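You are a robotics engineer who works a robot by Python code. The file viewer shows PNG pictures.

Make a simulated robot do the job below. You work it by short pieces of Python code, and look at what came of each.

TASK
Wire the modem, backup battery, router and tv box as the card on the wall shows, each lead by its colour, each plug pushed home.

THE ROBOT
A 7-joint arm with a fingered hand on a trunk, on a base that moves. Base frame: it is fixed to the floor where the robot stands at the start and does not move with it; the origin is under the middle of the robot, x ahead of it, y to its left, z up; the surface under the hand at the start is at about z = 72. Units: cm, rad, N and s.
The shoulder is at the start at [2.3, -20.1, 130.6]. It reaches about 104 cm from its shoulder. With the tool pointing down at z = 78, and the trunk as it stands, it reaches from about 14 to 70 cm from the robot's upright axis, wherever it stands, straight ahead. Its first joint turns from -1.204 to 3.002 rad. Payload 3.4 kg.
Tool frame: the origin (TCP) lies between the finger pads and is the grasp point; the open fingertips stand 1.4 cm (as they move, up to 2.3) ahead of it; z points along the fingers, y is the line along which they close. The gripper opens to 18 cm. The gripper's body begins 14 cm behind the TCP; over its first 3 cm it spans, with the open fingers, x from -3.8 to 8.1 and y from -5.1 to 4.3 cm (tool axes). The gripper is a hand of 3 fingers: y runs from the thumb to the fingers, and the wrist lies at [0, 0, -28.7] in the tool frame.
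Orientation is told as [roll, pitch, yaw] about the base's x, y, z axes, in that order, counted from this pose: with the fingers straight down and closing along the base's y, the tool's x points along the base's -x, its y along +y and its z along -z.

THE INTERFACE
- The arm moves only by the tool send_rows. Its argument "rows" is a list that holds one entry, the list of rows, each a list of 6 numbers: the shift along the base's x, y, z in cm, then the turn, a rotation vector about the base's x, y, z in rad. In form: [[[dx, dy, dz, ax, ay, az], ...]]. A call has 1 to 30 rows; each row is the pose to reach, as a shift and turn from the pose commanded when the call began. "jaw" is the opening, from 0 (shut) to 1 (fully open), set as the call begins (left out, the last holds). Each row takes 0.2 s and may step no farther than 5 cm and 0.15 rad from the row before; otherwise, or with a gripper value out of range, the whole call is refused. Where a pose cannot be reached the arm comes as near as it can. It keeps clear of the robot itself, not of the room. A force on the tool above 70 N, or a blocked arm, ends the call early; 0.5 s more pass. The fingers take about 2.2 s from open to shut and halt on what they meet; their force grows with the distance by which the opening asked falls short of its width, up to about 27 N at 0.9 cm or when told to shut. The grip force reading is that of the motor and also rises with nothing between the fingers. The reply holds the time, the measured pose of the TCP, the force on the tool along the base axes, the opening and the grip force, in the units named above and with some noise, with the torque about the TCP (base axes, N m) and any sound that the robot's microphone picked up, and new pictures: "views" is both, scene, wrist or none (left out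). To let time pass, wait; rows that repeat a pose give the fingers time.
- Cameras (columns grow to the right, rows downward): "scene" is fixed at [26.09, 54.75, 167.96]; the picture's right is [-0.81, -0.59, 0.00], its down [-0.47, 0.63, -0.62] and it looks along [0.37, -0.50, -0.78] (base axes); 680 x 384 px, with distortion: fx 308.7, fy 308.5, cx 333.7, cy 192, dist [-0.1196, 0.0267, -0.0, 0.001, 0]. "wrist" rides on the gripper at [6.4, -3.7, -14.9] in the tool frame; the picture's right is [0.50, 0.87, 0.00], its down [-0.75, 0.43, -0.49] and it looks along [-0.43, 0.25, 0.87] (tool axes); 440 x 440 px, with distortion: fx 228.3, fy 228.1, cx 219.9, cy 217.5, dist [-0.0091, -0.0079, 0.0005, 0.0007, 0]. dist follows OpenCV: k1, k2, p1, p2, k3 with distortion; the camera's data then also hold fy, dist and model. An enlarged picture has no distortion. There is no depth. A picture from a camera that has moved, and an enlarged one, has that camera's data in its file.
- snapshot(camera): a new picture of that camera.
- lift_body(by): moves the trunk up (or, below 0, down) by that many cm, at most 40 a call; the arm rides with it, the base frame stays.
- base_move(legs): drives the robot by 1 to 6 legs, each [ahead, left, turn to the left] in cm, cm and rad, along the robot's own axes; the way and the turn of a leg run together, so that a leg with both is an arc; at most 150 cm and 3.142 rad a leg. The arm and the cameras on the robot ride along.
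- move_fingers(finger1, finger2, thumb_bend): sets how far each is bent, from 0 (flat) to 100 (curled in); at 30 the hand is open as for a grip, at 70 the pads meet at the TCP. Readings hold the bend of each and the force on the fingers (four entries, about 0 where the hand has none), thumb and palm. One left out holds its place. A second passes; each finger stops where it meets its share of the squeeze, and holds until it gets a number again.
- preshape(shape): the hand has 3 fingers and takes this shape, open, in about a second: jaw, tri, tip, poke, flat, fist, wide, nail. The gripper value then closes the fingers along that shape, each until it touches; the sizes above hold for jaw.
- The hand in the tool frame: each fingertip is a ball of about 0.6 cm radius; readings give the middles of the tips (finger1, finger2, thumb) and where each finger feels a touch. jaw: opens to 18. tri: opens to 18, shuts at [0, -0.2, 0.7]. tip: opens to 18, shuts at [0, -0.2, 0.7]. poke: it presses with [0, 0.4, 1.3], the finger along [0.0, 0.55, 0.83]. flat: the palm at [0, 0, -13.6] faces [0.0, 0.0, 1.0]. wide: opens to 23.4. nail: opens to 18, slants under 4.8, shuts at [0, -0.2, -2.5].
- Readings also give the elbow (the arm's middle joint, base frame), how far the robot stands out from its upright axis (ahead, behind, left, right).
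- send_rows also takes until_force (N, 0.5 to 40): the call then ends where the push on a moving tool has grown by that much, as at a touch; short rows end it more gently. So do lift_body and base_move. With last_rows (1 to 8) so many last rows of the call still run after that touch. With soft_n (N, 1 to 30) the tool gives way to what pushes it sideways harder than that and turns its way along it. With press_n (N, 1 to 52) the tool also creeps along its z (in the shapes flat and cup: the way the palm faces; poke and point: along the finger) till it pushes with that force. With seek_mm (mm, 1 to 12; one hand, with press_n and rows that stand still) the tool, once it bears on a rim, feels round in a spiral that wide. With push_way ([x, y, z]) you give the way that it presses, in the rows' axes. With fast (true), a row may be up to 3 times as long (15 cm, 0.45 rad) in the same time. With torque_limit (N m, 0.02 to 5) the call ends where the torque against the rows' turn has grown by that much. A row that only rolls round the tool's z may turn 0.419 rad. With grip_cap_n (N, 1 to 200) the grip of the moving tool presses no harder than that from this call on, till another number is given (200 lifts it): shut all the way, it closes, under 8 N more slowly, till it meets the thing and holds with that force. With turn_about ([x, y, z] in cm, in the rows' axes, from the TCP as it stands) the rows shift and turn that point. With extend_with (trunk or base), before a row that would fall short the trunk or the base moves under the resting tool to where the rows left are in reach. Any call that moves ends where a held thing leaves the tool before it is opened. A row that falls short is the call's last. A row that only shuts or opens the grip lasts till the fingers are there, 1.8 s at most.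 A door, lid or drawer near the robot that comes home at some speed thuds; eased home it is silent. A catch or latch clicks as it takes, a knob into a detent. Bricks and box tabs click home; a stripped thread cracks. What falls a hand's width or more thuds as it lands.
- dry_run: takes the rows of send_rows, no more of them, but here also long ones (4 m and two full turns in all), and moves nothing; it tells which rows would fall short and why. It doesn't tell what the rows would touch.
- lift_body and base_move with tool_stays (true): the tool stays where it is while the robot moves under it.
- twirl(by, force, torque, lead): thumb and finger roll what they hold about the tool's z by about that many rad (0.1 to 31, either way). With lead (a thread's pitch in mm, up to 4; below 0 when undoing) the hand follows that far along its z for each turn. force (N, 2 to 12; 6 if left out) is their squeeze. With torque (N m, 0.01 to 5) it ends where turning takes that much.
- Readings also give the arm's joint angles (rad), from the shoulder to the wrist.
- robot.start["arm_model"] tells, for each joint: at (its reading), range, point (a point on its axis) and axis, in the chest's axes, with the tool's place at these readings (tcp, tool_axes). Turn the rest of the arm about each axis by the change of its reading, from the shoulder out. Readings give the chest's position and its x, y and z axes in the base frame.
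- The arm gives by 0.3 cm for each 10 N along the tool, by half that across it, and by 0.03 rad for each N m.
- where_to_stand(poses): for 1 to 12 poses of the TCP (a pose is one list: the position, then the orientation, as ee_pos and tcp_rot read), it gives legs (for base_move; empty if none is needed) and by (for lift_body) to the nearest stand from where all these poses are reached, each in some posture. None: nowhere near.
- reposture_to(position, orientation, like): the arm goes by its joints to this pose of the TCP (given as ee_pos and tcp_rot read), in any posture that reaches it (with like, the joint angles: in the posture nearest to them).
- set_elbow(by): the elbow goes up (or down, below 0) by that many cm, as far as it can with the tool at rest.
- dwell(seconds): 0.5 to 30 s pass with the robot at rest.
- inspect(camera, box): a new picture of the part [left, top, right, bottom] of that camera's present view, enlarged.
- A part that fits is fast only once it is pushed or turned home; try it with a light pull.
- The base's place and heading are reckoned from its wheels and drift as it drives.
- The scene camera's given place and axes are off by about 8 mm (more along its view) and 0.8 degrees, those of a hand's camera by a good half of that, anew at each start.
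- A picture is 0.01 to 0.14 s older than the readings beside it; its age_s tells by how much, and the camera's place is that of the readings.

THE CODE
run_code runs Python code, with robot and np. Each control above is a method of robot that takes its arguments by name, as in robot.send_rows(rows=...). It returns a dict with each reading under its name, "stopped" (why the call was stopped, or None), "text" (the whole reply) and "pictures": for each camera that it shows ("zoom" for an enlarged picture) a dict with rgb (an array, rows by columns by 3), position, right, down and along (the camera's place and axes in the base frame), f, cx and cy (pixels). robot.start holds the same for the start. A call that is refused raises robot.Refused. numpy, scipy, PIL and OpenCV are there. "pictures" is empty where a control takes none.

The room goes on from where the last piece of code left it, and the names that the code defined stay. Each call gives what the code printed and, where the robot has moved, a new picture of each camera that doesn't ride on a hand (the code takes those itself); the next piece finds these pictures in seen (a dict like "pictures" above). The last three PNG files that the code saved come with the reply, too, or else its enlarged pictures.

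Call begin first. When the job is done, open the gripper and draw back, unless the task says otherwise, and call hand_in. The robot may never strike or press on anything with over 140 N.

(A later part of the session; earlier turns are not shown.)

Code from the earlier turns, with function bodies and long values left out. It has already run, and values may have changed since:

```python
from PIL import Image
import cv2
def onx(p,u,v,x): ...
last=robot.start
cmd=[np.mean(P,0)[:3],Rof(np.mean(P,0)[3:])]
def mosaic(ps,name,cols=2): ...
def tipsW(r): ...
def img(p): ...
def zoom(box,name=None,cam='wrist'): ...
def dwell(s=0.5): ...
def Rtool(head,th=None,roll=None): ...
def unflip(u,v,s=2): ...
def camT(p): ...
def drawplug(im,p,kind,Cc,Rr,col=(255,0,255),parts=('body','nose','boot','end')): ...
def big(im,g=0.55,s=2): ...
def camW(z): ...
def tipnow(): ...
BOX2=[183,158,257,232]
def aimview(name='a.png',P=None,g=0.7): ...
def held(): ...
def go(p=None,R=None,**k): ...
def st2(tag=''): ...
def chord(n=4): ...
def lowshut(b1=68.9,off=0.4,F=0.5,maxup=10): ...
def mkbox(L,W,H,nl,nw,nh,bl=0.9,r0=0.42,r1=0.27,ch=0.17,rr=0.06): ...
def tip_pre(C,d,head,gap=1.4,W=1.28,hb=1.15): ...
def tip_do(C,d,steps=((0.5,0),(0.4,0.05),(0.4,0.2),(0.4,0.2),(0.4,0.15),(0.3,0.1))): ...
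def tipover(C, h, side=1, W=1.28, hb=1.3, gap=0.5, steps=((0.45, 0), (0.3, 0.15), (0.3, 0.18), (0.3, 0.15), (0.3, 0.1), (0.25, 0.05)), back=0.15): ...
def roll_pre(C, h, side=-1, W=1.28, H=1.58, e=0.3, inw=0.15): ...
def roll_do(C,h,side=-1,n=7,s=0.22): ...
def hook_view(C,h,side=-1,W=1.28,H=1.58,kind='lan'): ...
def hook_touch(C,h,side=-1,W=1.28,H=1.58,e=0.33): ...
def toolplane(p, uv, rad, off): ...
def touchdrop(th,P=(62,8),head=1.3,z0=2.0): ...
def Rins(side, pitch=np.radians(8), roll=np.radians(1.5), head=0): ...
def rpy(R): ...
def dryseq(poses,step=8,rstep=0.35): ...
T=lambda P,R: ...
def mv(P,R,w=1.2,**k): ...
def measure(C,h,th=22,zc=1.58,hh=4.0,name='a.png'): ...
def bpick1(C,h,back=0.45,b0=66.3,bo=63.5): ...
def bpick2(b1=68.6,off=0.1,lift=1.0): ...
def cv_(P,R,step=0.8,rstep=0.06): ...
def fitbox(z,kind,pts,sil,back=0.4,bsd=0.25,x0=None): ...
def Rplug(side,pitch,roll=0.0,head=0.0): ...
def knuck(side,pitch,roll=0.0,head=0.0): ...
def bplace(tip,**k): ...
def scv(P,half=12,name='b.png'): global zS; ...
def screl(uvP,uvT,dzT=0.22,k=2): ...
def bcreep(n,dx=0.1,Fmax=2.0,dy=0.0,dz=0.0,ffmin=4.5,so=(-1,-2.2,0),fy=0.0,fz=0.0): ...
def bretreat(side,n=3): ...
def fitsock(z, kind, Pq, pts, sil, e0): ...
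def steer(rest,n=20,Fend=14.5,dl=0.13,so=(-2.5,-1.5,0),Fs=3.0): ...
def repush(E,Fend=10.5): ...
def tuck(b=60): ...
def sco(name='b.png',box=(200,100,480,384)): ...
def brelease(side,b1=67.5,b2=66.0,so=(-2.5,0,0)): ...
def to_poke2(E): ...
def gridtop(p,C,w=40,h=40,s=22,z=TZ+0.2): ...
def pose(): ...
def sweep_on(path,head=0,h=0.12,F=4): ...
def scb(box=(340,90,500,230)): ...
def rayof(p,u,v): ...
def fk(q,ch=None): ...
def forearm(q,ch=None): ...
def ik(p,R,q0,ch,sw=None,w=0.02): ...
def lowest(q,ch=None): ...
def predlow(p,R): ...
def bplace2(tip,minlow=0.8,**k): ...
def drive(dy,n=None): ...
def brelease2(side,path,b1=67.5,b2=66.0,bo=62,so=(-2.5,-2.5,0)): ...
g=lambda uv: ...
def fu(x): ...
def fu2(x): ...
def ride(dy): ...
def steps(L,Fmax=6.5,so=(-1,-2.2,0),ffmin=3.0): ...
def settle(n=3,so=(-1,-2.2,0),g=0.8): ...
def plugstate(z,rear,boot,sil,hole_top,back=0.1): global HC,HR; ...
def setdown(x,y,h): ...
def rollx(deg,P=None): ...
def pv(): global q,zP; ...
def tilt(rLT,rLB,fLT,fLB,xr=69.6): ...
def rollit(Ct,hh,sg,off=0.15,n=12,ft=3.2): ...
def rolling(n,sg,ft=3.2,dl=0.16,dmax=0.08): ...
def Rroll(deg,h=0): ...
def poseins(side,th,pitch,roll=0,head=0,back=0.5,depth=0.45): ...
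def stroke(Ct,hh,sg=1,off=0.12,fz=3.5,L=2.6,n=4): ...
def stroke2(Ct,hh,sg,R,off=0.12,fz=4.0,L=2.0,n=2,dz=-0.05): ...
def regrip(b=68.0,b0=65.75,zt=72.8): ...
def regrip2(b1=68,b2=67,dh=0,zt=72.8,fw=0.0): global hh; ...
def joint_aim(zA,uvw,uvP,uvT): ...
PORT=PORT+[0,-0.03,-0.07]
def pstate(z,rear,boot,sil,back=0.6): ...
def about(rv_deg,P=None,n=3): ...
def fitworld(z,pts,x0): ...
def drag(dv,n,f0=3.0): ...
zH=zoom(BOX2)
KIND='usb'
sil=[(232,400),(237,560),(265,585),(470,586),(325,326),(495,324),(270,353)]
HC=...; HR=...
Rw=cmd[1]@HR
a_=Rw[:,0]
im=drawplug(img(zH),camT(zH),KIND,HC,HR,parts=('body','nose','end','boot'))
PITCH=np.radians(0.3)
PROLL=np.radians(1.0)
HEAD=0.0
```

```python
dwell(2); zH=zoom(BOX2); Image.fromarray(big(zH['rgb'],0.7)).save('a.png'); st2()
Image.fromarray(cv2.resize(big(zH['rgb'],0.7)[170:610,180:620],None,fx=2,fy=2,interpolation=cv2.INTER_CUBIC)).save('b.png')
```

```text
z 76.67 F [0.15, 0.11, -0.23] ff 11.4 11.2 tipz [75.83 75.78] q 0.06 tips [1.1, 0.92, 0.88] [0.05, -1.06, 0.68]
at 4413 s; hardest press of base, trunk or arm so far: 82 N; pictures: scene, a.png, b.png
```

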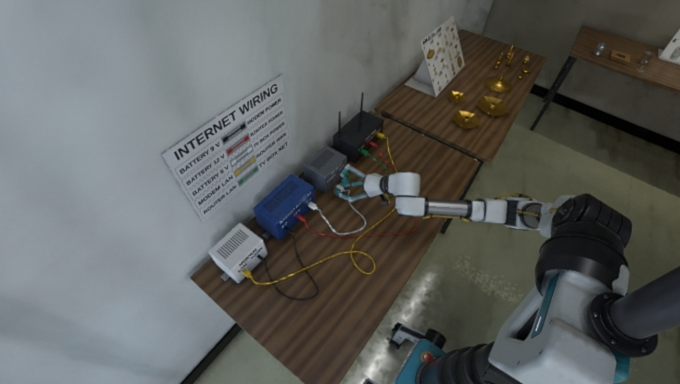

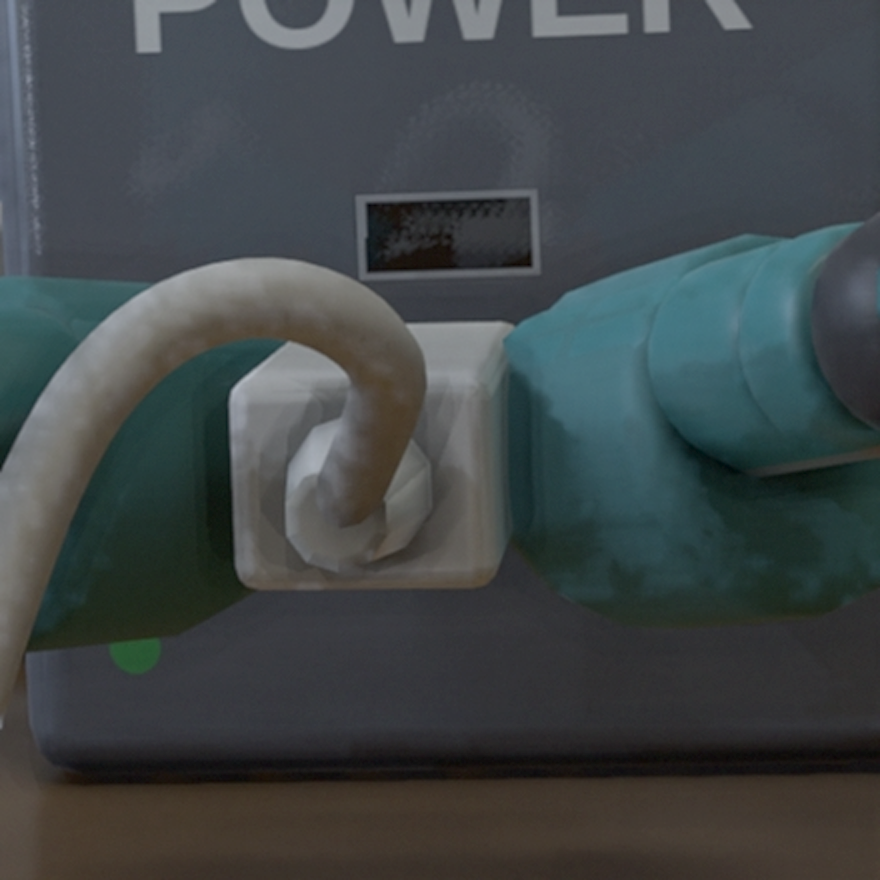

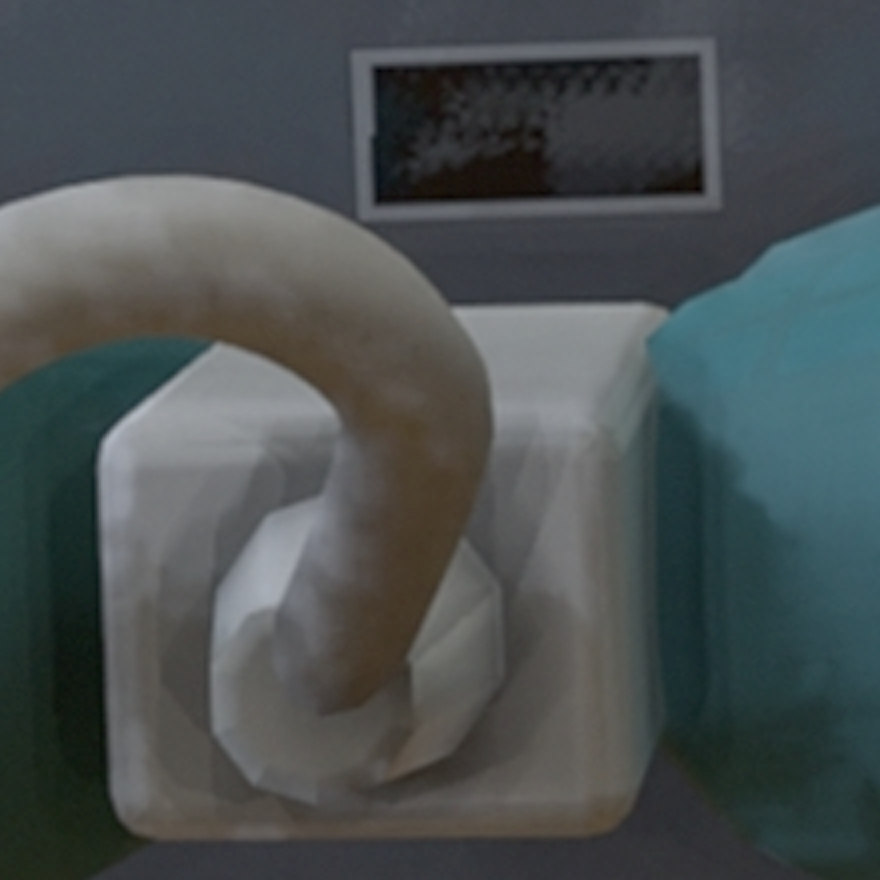

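```python
sil=[(229.5,405),(235,565),(262,590),(470,589.5),(420,322),(495,321),(260,365)]
HC,HR=fitbox(zH,KIND,[((-1.38,0,0),(359.5,488.5)),((-2.36,0,0),(335.7,522.5))],[('body',p) for p in sil],back=0.25,bsd=0.2,x0=np.array([0.3,0,0,-np.pi/2,0,0]))
Rw=cmd[1]@HR; a_=Rw[:,0]
print('yaw %.1f pitchdown %.1f roll %.1f'%(np.degrees(np.arctan2(a_[1],a_[0])),np.degrees(-np.arcsin(a_[2])),np.degrees(np.arcsin(Rw[2,1]))), tipnow()-PORT)
P1=joint_aim(zH,(448.5,234),(317,343),(420,446)); print(P1,PORT)
q=camW(zH); Cs=np.array([onx(q,*unflip(*uv),P1[0]) for uv in [(356,195),(538,189),(541,274),(360,280)]]); print(Cs, np.degrees(np.arctan2((Cs[0]+Cs[3]-Cs[1]-Cs[2])[2],(Cs[0]+Cs[3]-Cs[1]-Cs[2])[1])))
```

```text
in hand: offset [ 0.17 -0.03 -0.11] roll,pitch,yaw [-1.609, 0.085, -0.114] res [0.3, -0.0, -0.0, -0.1, 0.1, 0.1, 0.1, 0.1, 0.0, 0.0, -0.1, 0.4, 0.0, 0.6] sd [0.154, 0.027, 0.043, 0.013, 0.007, 0.016]
yaw -0.8 pitchdown -0.6 roll 0.6 [-1.68 -0.05 -0.95]
wrist [72.97 -4.76 76.59] minus tip [ 1.94 -0.04  0.97] scene [ 1.94 -0.17  0.75]
[72.97 -4.76 76.59] [72.71 -4.67 76.57]
[[72.97 -4.01 76.93]
 [72.97 -5.5  76.93]
 [72.97 -5.5  76.24]
 [72.97 -4.02 76.23]] -0.2218038992362538
at 4413 s; hardest press of base, trunk or arm so far: 82 N; pictures: none, as the robot has not moved
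```

```python
PORT=P1.copy(); PITCH=np.radians(0.5); PROLL=np.radians(1.0)
bplace2(PORT+[-1.0,0,-0.05],step=0.4); bplace2(PORT+[-0.35,0,0],step=0.25); st2()
zB=zoom(BOX2); mosaic([big(zB['rgb'],0.8),cv2.resize(scv(PORT+[-1.5,-2.2,0],5,None),(880,880))],'a.png')
```

```text
pred (np.float64(13.6), np.float64(1.84), np.float64(0.0)) now 13.5 [0.25, 0.749, -0.548, 1.845, 0.183, -0.737, -0.309] tip-port [-1.   -0.   -0.05] [0.38, -0.05, 0.32] [1.64, 23.74, 120.78]
pred (np.float64(13.6), np.float64(1.82), np.float64(0.0)) now 13.7 [0.271, 0.744, -0.557, 1.829, 0.194, -0.737, -0.318] tip-port [-0.35 -0.    0.  ] [0.46, 0.08, -0.16] [1.64, 23.74, 120.78]
 z 77.72 F [0.46, 0.08, -0.16] ff 11.2 11.3 tipz [76.88 76.82] q 0.04 tips [1.1, 0.92, 0.88] [0.05, -1.06, 0.68]
at 4417 s; hardest press of base, trunk or arm so far: 82 N; pictures: scene, a.png
```

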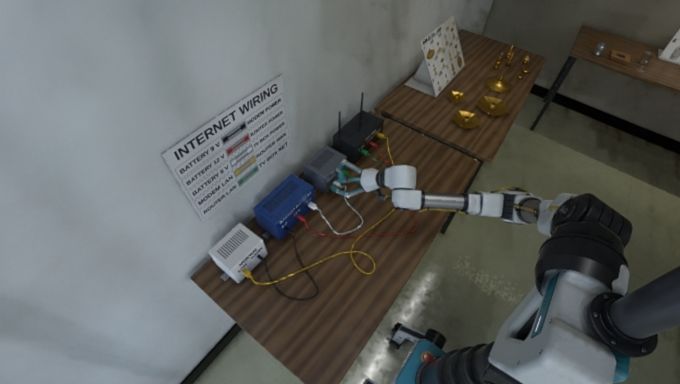

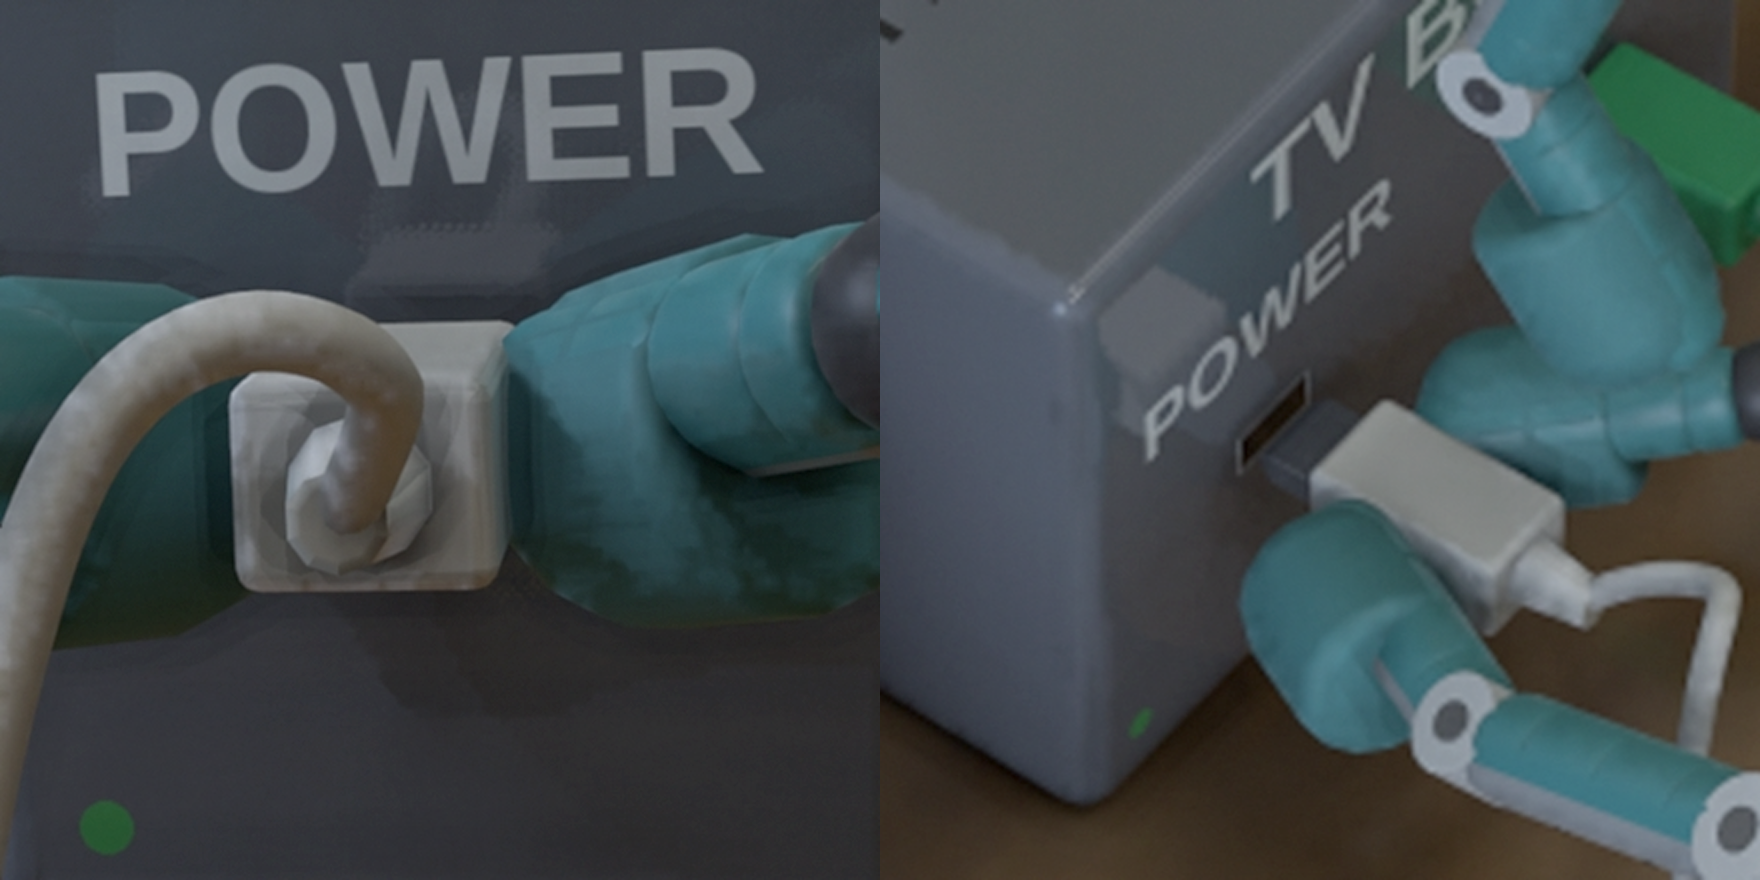

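```python
qB=camW(zB)
for a_,b_ in [((135,53),(102,197)),((753,29),(765,173)),((135,650),(107,827))]:
    A=onx(q,*unflip(*a_),PORT[0]); B=onx(qB,*unflip(*b_),PORT[0]); print(A,B,B-A)
Image.fromarray(cv2.resize(scv(PORT+[-0.9,-2.0,0],3,None),(880,880))).save('a.png')
```

```text
[72.97 -2.24 78.15] [72.97 -2.3  78.07] [ 0.   -0.06 -0.08]
[72.97 -7.27 78.16] [72.97 -7.33 78.07] [ 0.   -0.06 -0.09]
[72.97 -2.01 73.19] [72.97 -2.05 73.14] [ 0.   -0.04 -0.05]
at 4417 s; hardest press of base, trunk or arm so far: 82 N; pictures: a.png
```

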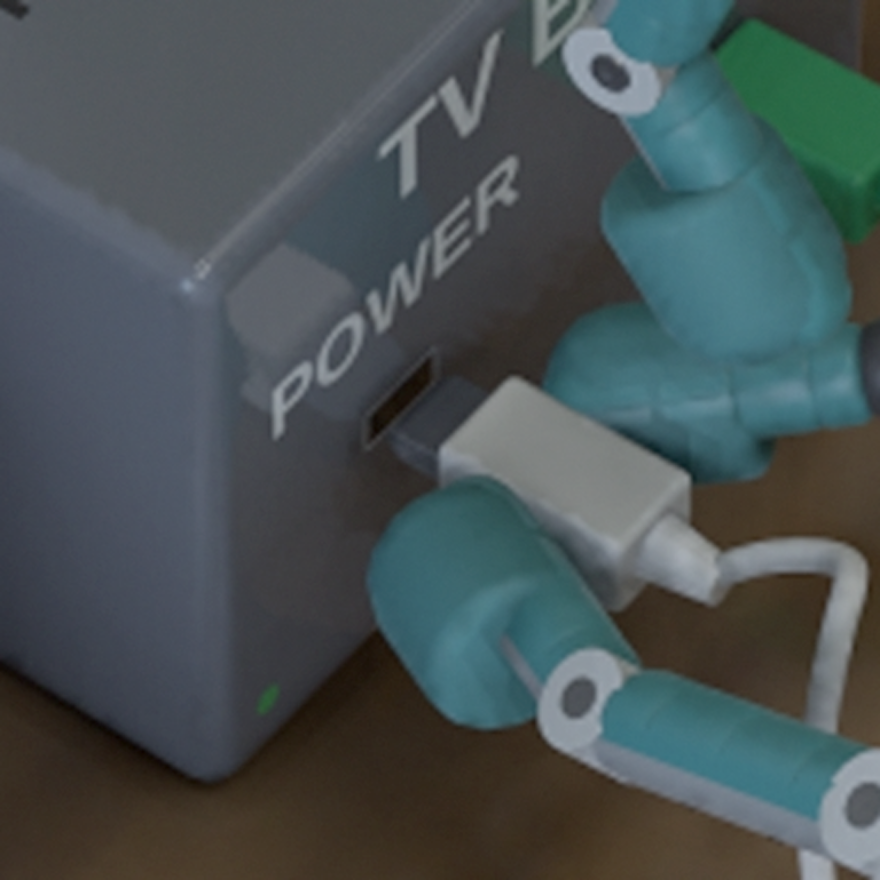

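```python
PORT=PORT+[0,-0.045,-0.06]
bplace2(PORT+[-0.25,0,0],step=0.1); dwell()
bcreep(8,dx=0.1,Fmax=2.5,ffmin=8,so=(-1.5,-2.2,0))
```

```text
pred (np.float64(13.6), np.float64(1.82), np.float64(0.0)) now 13.6 [0.272, 0.744, -0.557, 1.826, 0.195, -0.735, -0.318] tip-port [-0.25 -0.    0.  ] [0.01, 0.0, -0.36] [1.64, 23.74, 120.78]
cmd [69.92 -5.1  77.56] ee [69.84, -4.91, 77.59] F [0.12, 0.17, -0.2] ff 11.4 11.3 heard None touch [[0.97, 0.58, 0.9], [0.13, -0.83, 0.84]]
   depth -0.15
cmd [70.02 -5.1  77.56] ee [69.92, -5.14, 77.71] F [0.22, -0.45, -0.13] ff 11.3 11.4 heard None touch [[1.0, 0.6, 0.95], [0.22, -0.85, 0.77]]
   depth -0.05
cmd [70.12 -5.1  77.56] ee [70.08, -4.91, 77.52] F [-1.1, 0.11, 0.54] ff 11.2 11.2 heard None touch [[1.11, 0.59, 0.93], [0.19, -0.84, 0.76]]
   depth 0.05
cmd [70.22 -5.1  77.56] ee [70.13, -4.87, 77.56] F [-1.57, -0.51, 0.15] ff 11.2 11.7 heard None touch [[0.95, 0.6, 0.92], [0.22, -0.81, 0.78]]
   depth 0.15
cmd [70.32 -5.1  77.56] ee [70.2, -5.05, 77.72] F [-2.72, -0.73, 0.25] ff 11.4 11.7 heard None touch [[1.03, 0.62, 0.97], [0.25, -0.81, 0.73]]
   depth 0.25
at 4426 s; hardest press of base, trunk or arm so far: 82 N; pictures: scene, a.png
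```

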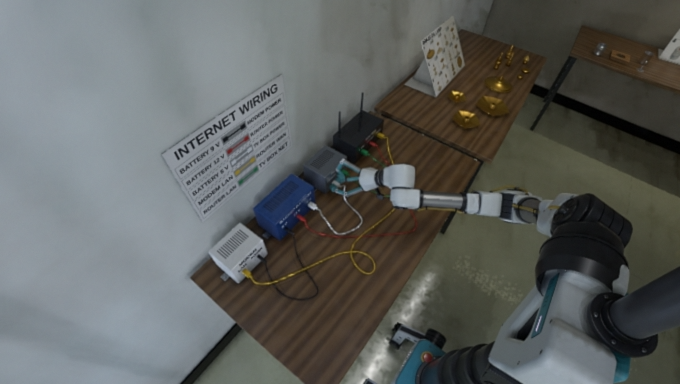

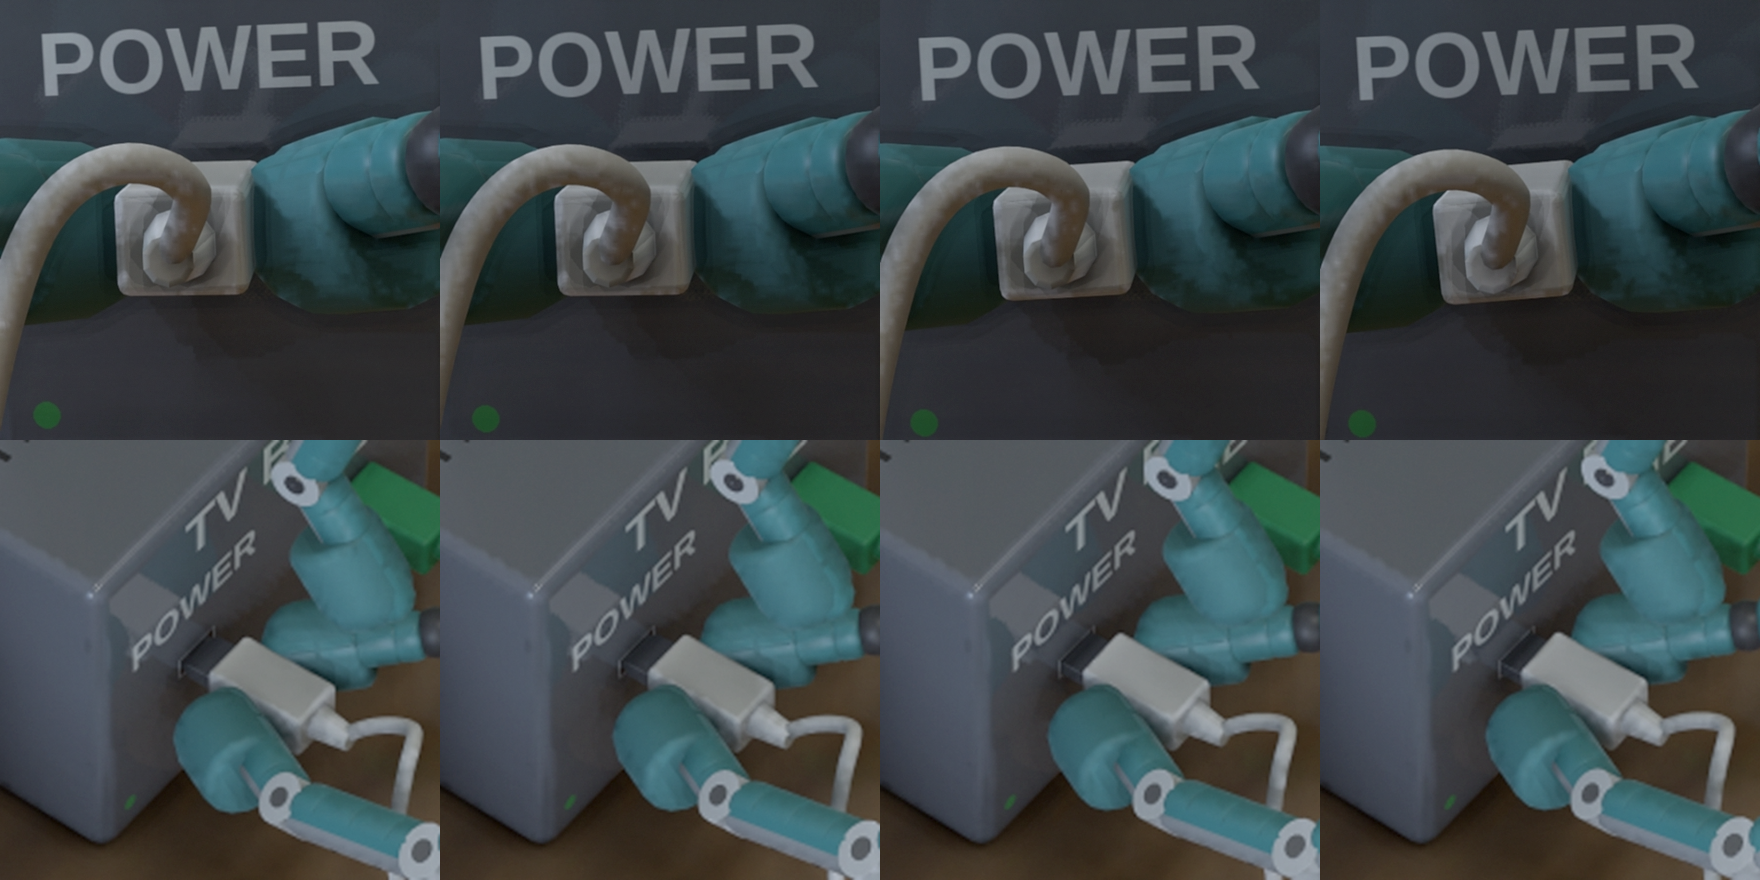

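```python
zC=zoom(BOX2); mosaic([big(zC['rgb'],0.8),cv2.resize(scv(PORT+[-0.9,-2.0,0],3,None)[134:634,134:634],(880,880),interpolation=cv2.INTER_CUBIC)],'a.png'); st2()
```

```text
z 77.72 F [-2.72, -0.73, 0.25] ff 11.4 11.7 tipz [76.81 76.82] q 0.06 tips [1.2, 0.89, 0.86] [0.05, -1.06, 0.68]
at 4426 s; hardest press of base, trunk or arm so far: 82 N; pictures: a.png
```

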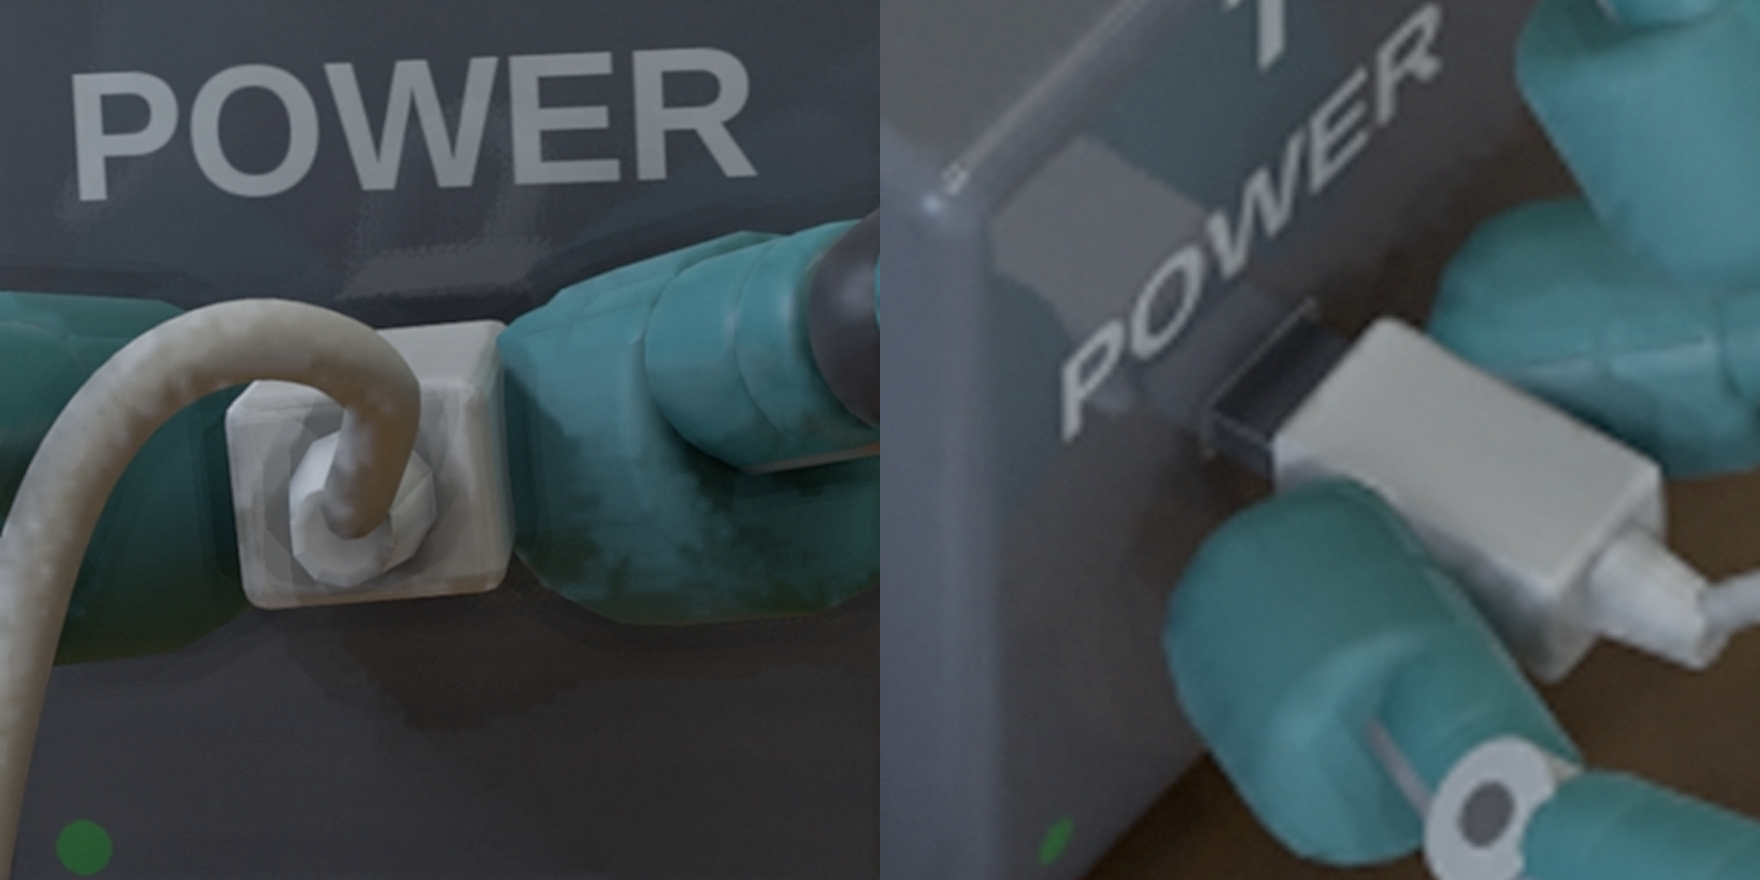

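```python
tw=pstate(zC,(362,499),(341,537),[(226,425),(243,590),(275,608),(480,591),(400,327),(490,320)],back=0.15)
qC=camW(zC)
for a_,b_ in [((135,53),(79,201)),((753,29),(758,176)),((135,650),(84,847))]:
    A=onx(q,*unflip(*a_),PORT[0]); B=onx(qC,*unflip(*b_),PORT[0]); print(A,B,B-A)
```

```text
in hand: offset [ 0.13 -0.05 -0.09] roll,pitch,yaw [-1.679, 0.076, -0.097] res [0.2, -0.1, -0.1, 0.3, -0.1, 0.2, 0.1, -0.4, 0.1, -0.2, 0.0, 0.1, 0.6] sd [0.128, 0.029, 0.037, 0.013, 0.007, 0.018]
yaw 0.9 pitchdown -0.1 roll -3.1 tip-port [ 0.15  0.03 -0.01]
[72.97 -2.24 78.15] [72.97 -2.32 78.04] [ 0.   -0.08 -0.1 ]
[72.97 -7.27 78.16] [72.97 -7.31 78.05] [ 0.   -0.05 -0.11]
[72.97 -2.01 73.19] [72.97 -2.06 73.13] [ 0.   -0.05 -0.06]
at 4426 s; hardest press of base, trunk or arm so far: 82 N; pictures: none, as the robot has not moved
```

```python
about([3.6,0,-0.7],P=PORT+[0.15,0,0],n=2)
steps([[0.08,-0.02,0],[0.08,0,0]],Fmax=4.5,so=(-1.5,-2.2,0),ffmin=9)
zC=zoom(BOX2); mosaic([big(zC['rgb'],0.8),cv2.resize(scv(PORT+[-0.9,-2.0,0],3,None)[134:634,134:634],(880,880),interpolation=cv2.INTER_CUBIC)],'b.png'); st2()
```

```text
cmd [70.32 -5.11 77.55] [70.18, -5.08, 77.68] [-0.94, -0.16, 0.3] 11.4 11.4 None
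cmd [70.31 -5.13 77.54] [70.1, -5.05, 77.6] [-2.19, -0.41, -0.11] 11.5 11.4 None
cmd [70.39 -5.15 77.54] ee [70.1, -5.05, 77.6] F [-2.16, 0.07, -0.08] ff 11.4 11.3 heard None touch [[1.12, 0.59, 0.98], [0.16, -0.8, 0.67]]
cmd [70.47 -5.15 77.54] ee [70.24, -5.2, 77.52] F [-2.87, 0.01, 0.18] ff 11.4 11.5 heard None touch [[1.05, 0.38, 0.84], [0.27, -0.8, 0.71]]
[11.4, 0.0, 0.1, 0.0, 11.5, 0.1] [ 0.41 -0.02 -0.  ]
 z 77.52 F [-2.87, 0.01, 0.18] ff 11.4 11.5 tipz [76.53 76.68] q 0.03 tips [1.33, 0.81, 0.95] [-0.01, -0.94, 0.67]
at 4431 s; hardest press of base, trunk or arm so far: 82 N; pictures: scene, a.png, b.png
```

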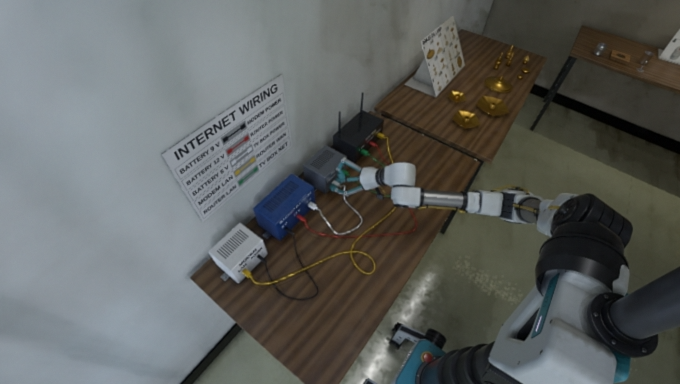

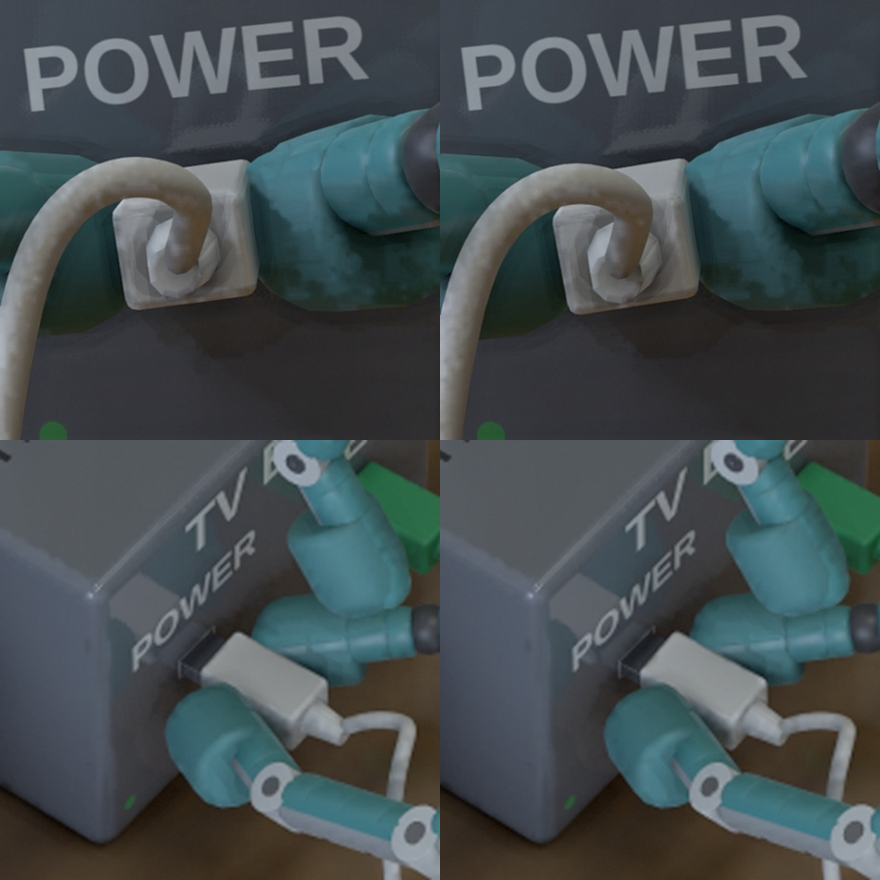

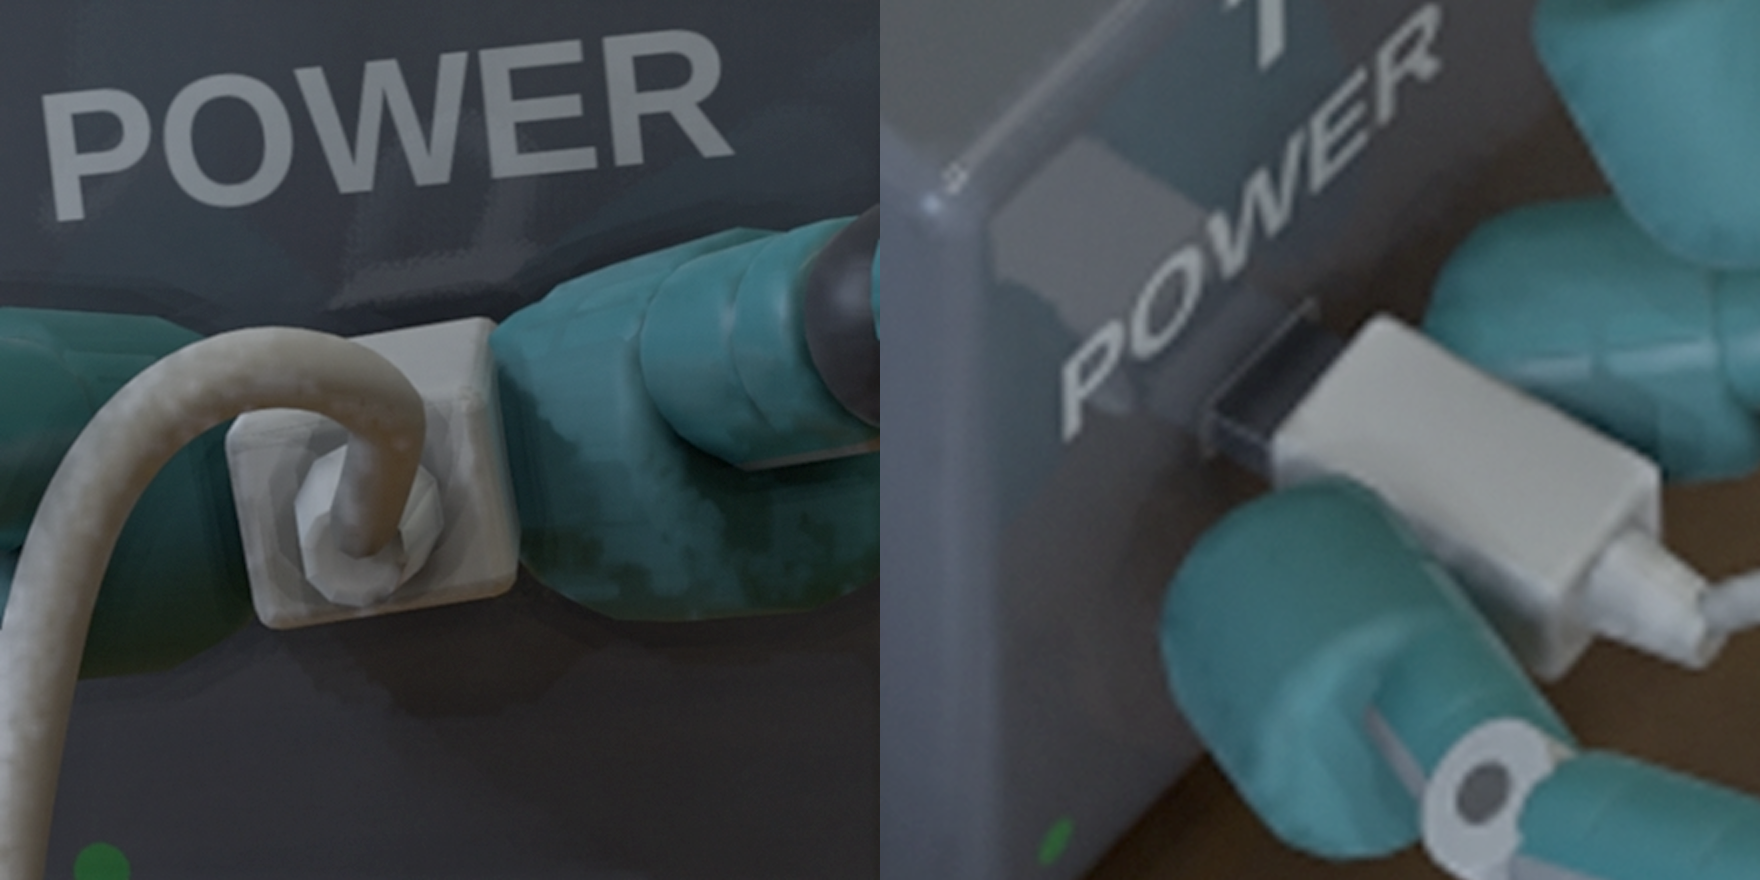

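```python
def look2(name='a.png'):
    global zC
    zC=zoom(BOX2); mosaic([big(zC['rgb'],0.8),cv2.resize(scv(PORT+[-0.9,-2.0,0],3,None)[134:634,134:634],(880,880),interpolation=cv2.INTER_CUBIC)],name); st2()
tw=pstate(zC,(369,513),(352,556),[(227,445),(254,612),(285,628),(495,597),(370,334),(475,319)],back=0.15)
print(cmd[1][:,2])
about([3.3,0,-1.8],P=PORT+[0.15,0,0],n=3); look2()
```

```text
in hand: offset [ 0.13  0.03 -0.1 ] roll,pitch,yaw [-1.735, 0.054, -0.073] res [0.3, -0.1, -0.1, 0.3, -0.3, 0.4, 0.3, -0.4, 0.1, -0.2, 0.1, -0.1, 0.6] sd [0.126, 0.029, 0.038, 0.012, 0.007, 0.018]
yaw 1.5 pitchdown -1.5 roll -2.8 tip-port [0.21 0.05 0.01]
[ 0.82  0.14 -0.55]
cmd [70.47 -5.14 77.53] [70.26, -5.22, 77.55] [-3.28, -0.68, 0.69] 11.3 11.7 None
cmd [70.47 -5.13 77.53] [70.26, -5.01, 77.62] [-2.05, 0.81, 0.69] 4.4 3.8 None
cmd [70.46 -5.12 77.52] [70.39, -5.0, 77.46] [-1.39, -0.15, 0.37] 6.2 6.5 None
 z 77.46 F [-1.39, -0.15, 0.37] ff 6.2 6.5 tipz [76.52 76.48] q -0.01 tips [1.43, 0.86, 0.96] [-0.01, -1.2, 0.58]
at 4436 s; hardest press of base, trunk or arm so far: 82 N; pictures: scene, a.png
```

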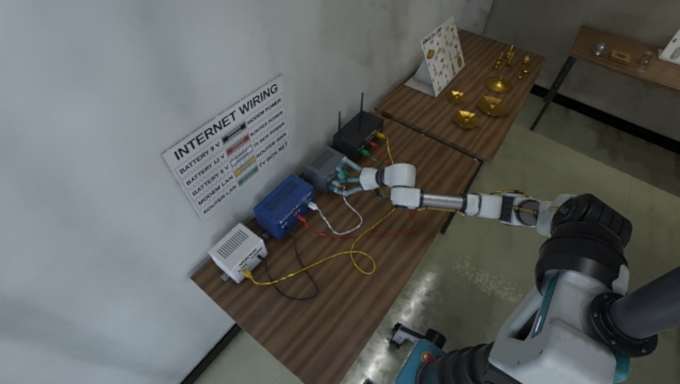

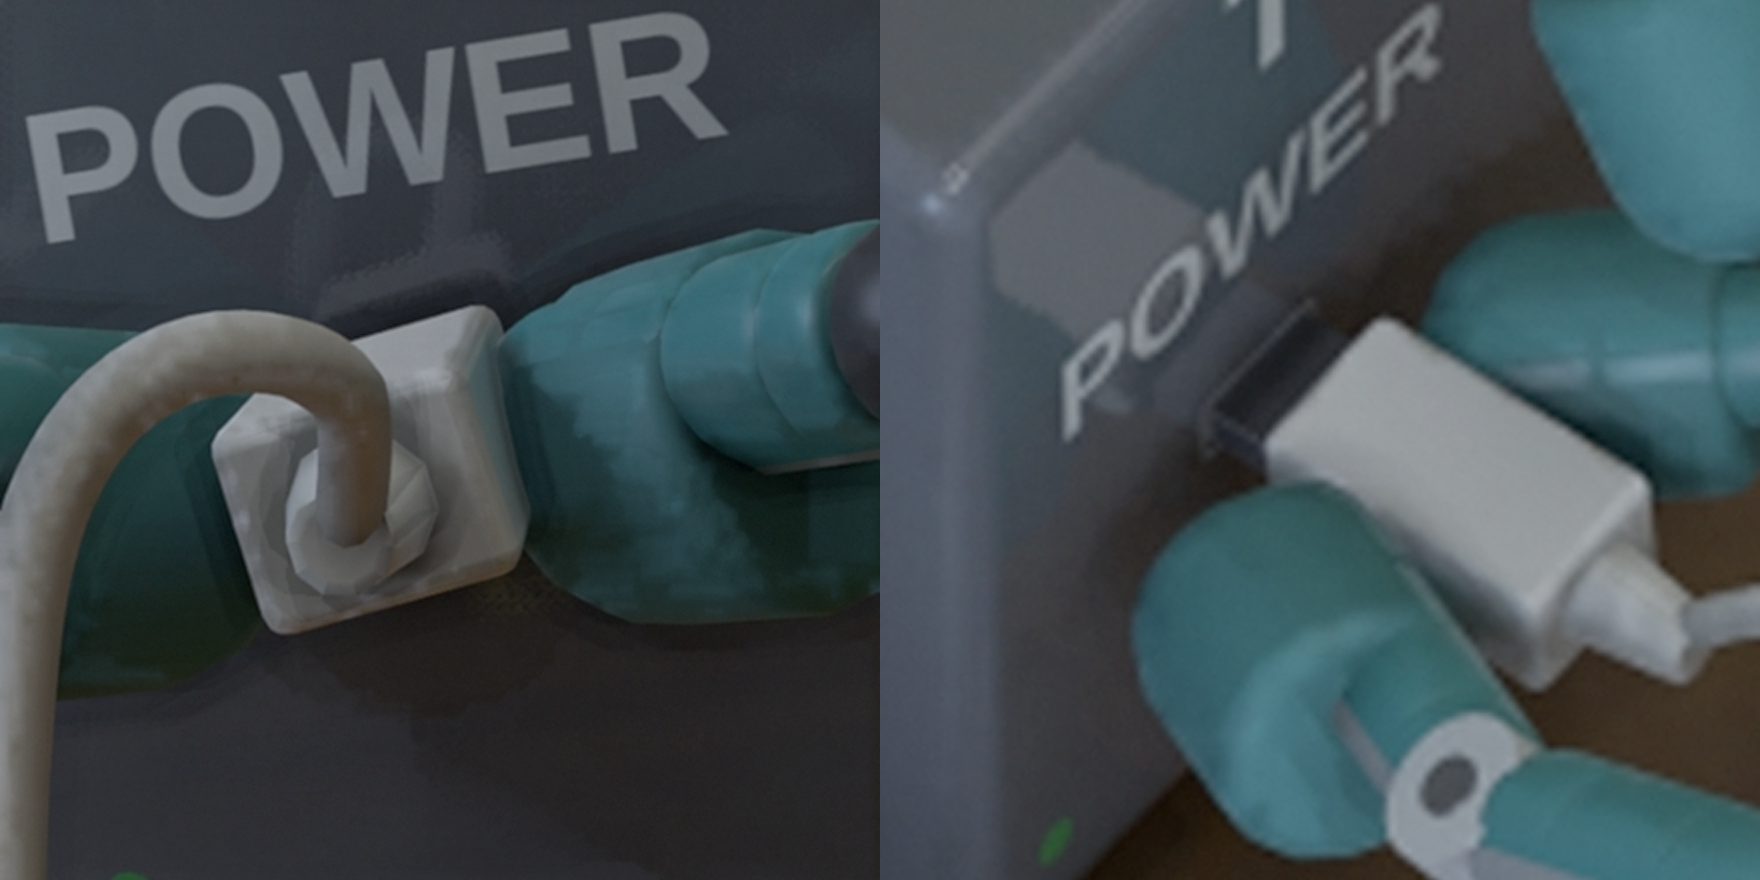

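```python
go(cmd[0]+[-0.9,0,0],step=0.45,quiet=True); 
r=go(cmd[0]+[-4.0,0,-2.6],step=1.0,quiet=True,until_force=5); dwell(); st2('out'); print(last.get('touch'),last['bend'])
zH=zoom(BOX2); mosaic([big(zH['rgb'],0.8),cv2.resize(scv(cmd[0]+[0.5,-2.2,-1],8,None),(880,880))],'a.png')
```

```text
out z 74.92 F [0.23, -0.36, -0.2] ff 10.2 10.2 tipz [74.27 74.07] q 0.02 tips [1.28, 1.06, 0.79] [-0.02, -0.9, 0.67]
[[1.1, 0.73, 0.8], None, [0.17, -0.59, 0.71]] [66.0, 74.0, 68.0]
at 4440 s; hardest press of base, trunk or arm so far: 82 N; pictures: scene, a.png
```

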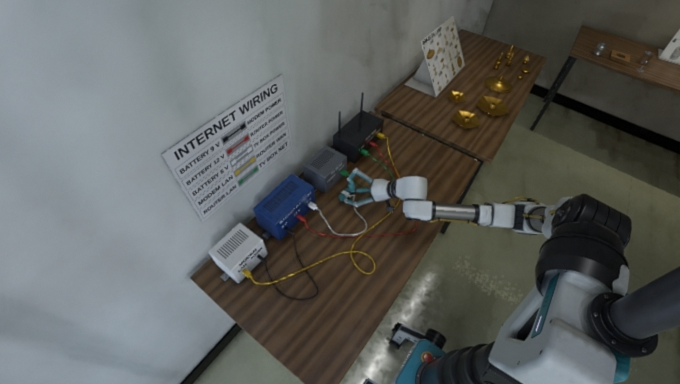

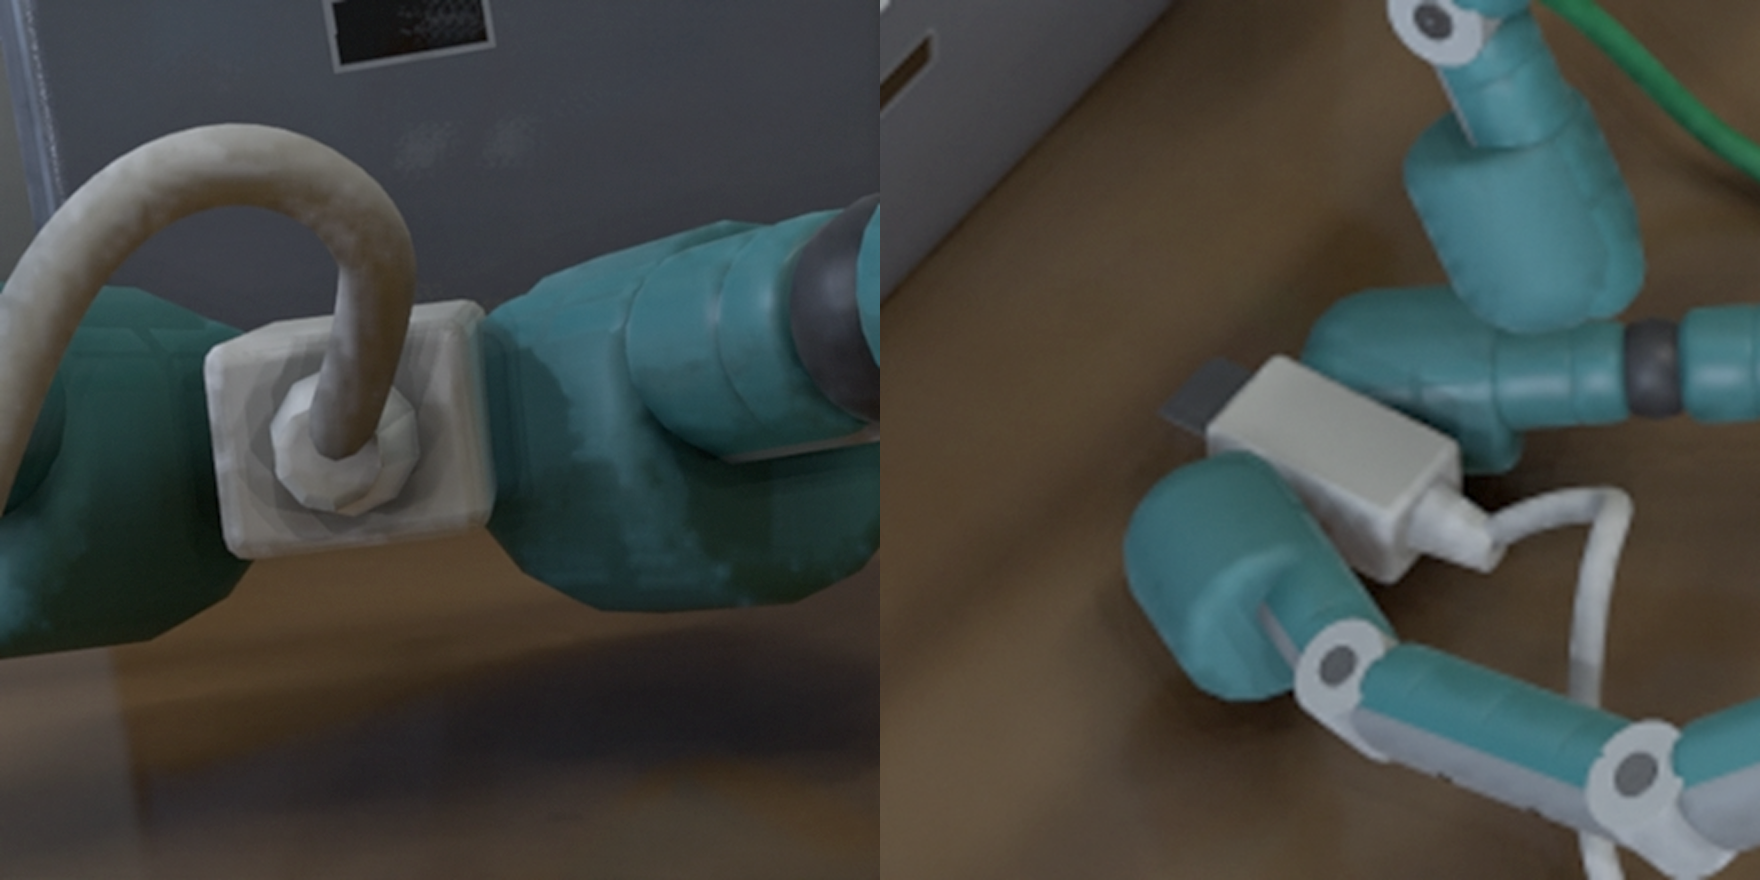

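```python
hh=np.radians(3); P=tipsW(last)[[0,2]].mean(0); print(P)
ok=cv_(np.array([65.0,-4.5,73.9]),Rtool(hh,np.radians(56)),step=0.5,rstep=0.04); dwell(); st2()
if ok: regrip2()
```

```text
[65.86 -4.38 74.17]
 z 74.93 F [-0.04, 0.03, 0.17] ff 10.2 10.1 tipz [73.96 74.19] q 0.01 tips [1.26, 1.09, 0.93] [-0.02, -0.9, 0.67]
low z 74.17 F [0.09, -0.29, 0.06] ff 10.1 10.2 tipz [73.2  73.43] q 0.01 tips [1.26, 1.09, 0.93] [-0.02, -0.9, 0.67]
open z 74.17 F [0.13, -0.24, -0.18] ff 0.1 0.0 tipz [73.11 73.02] q None tips [1.45, 0.88, 0.69] [-0.03, -1.82, 0.73]
ready z 73.91 F [-0.25, 0.38, 0.28] ff 0.0 0.0 tipz [72.85 72.76] q None tips [1.45, 0.88, 0.69] [-0.03, -1.82, 0.73]
at 4456 s; hardest press of base, trunk or arm so far: 82 N; pictures: scene, a.png
```

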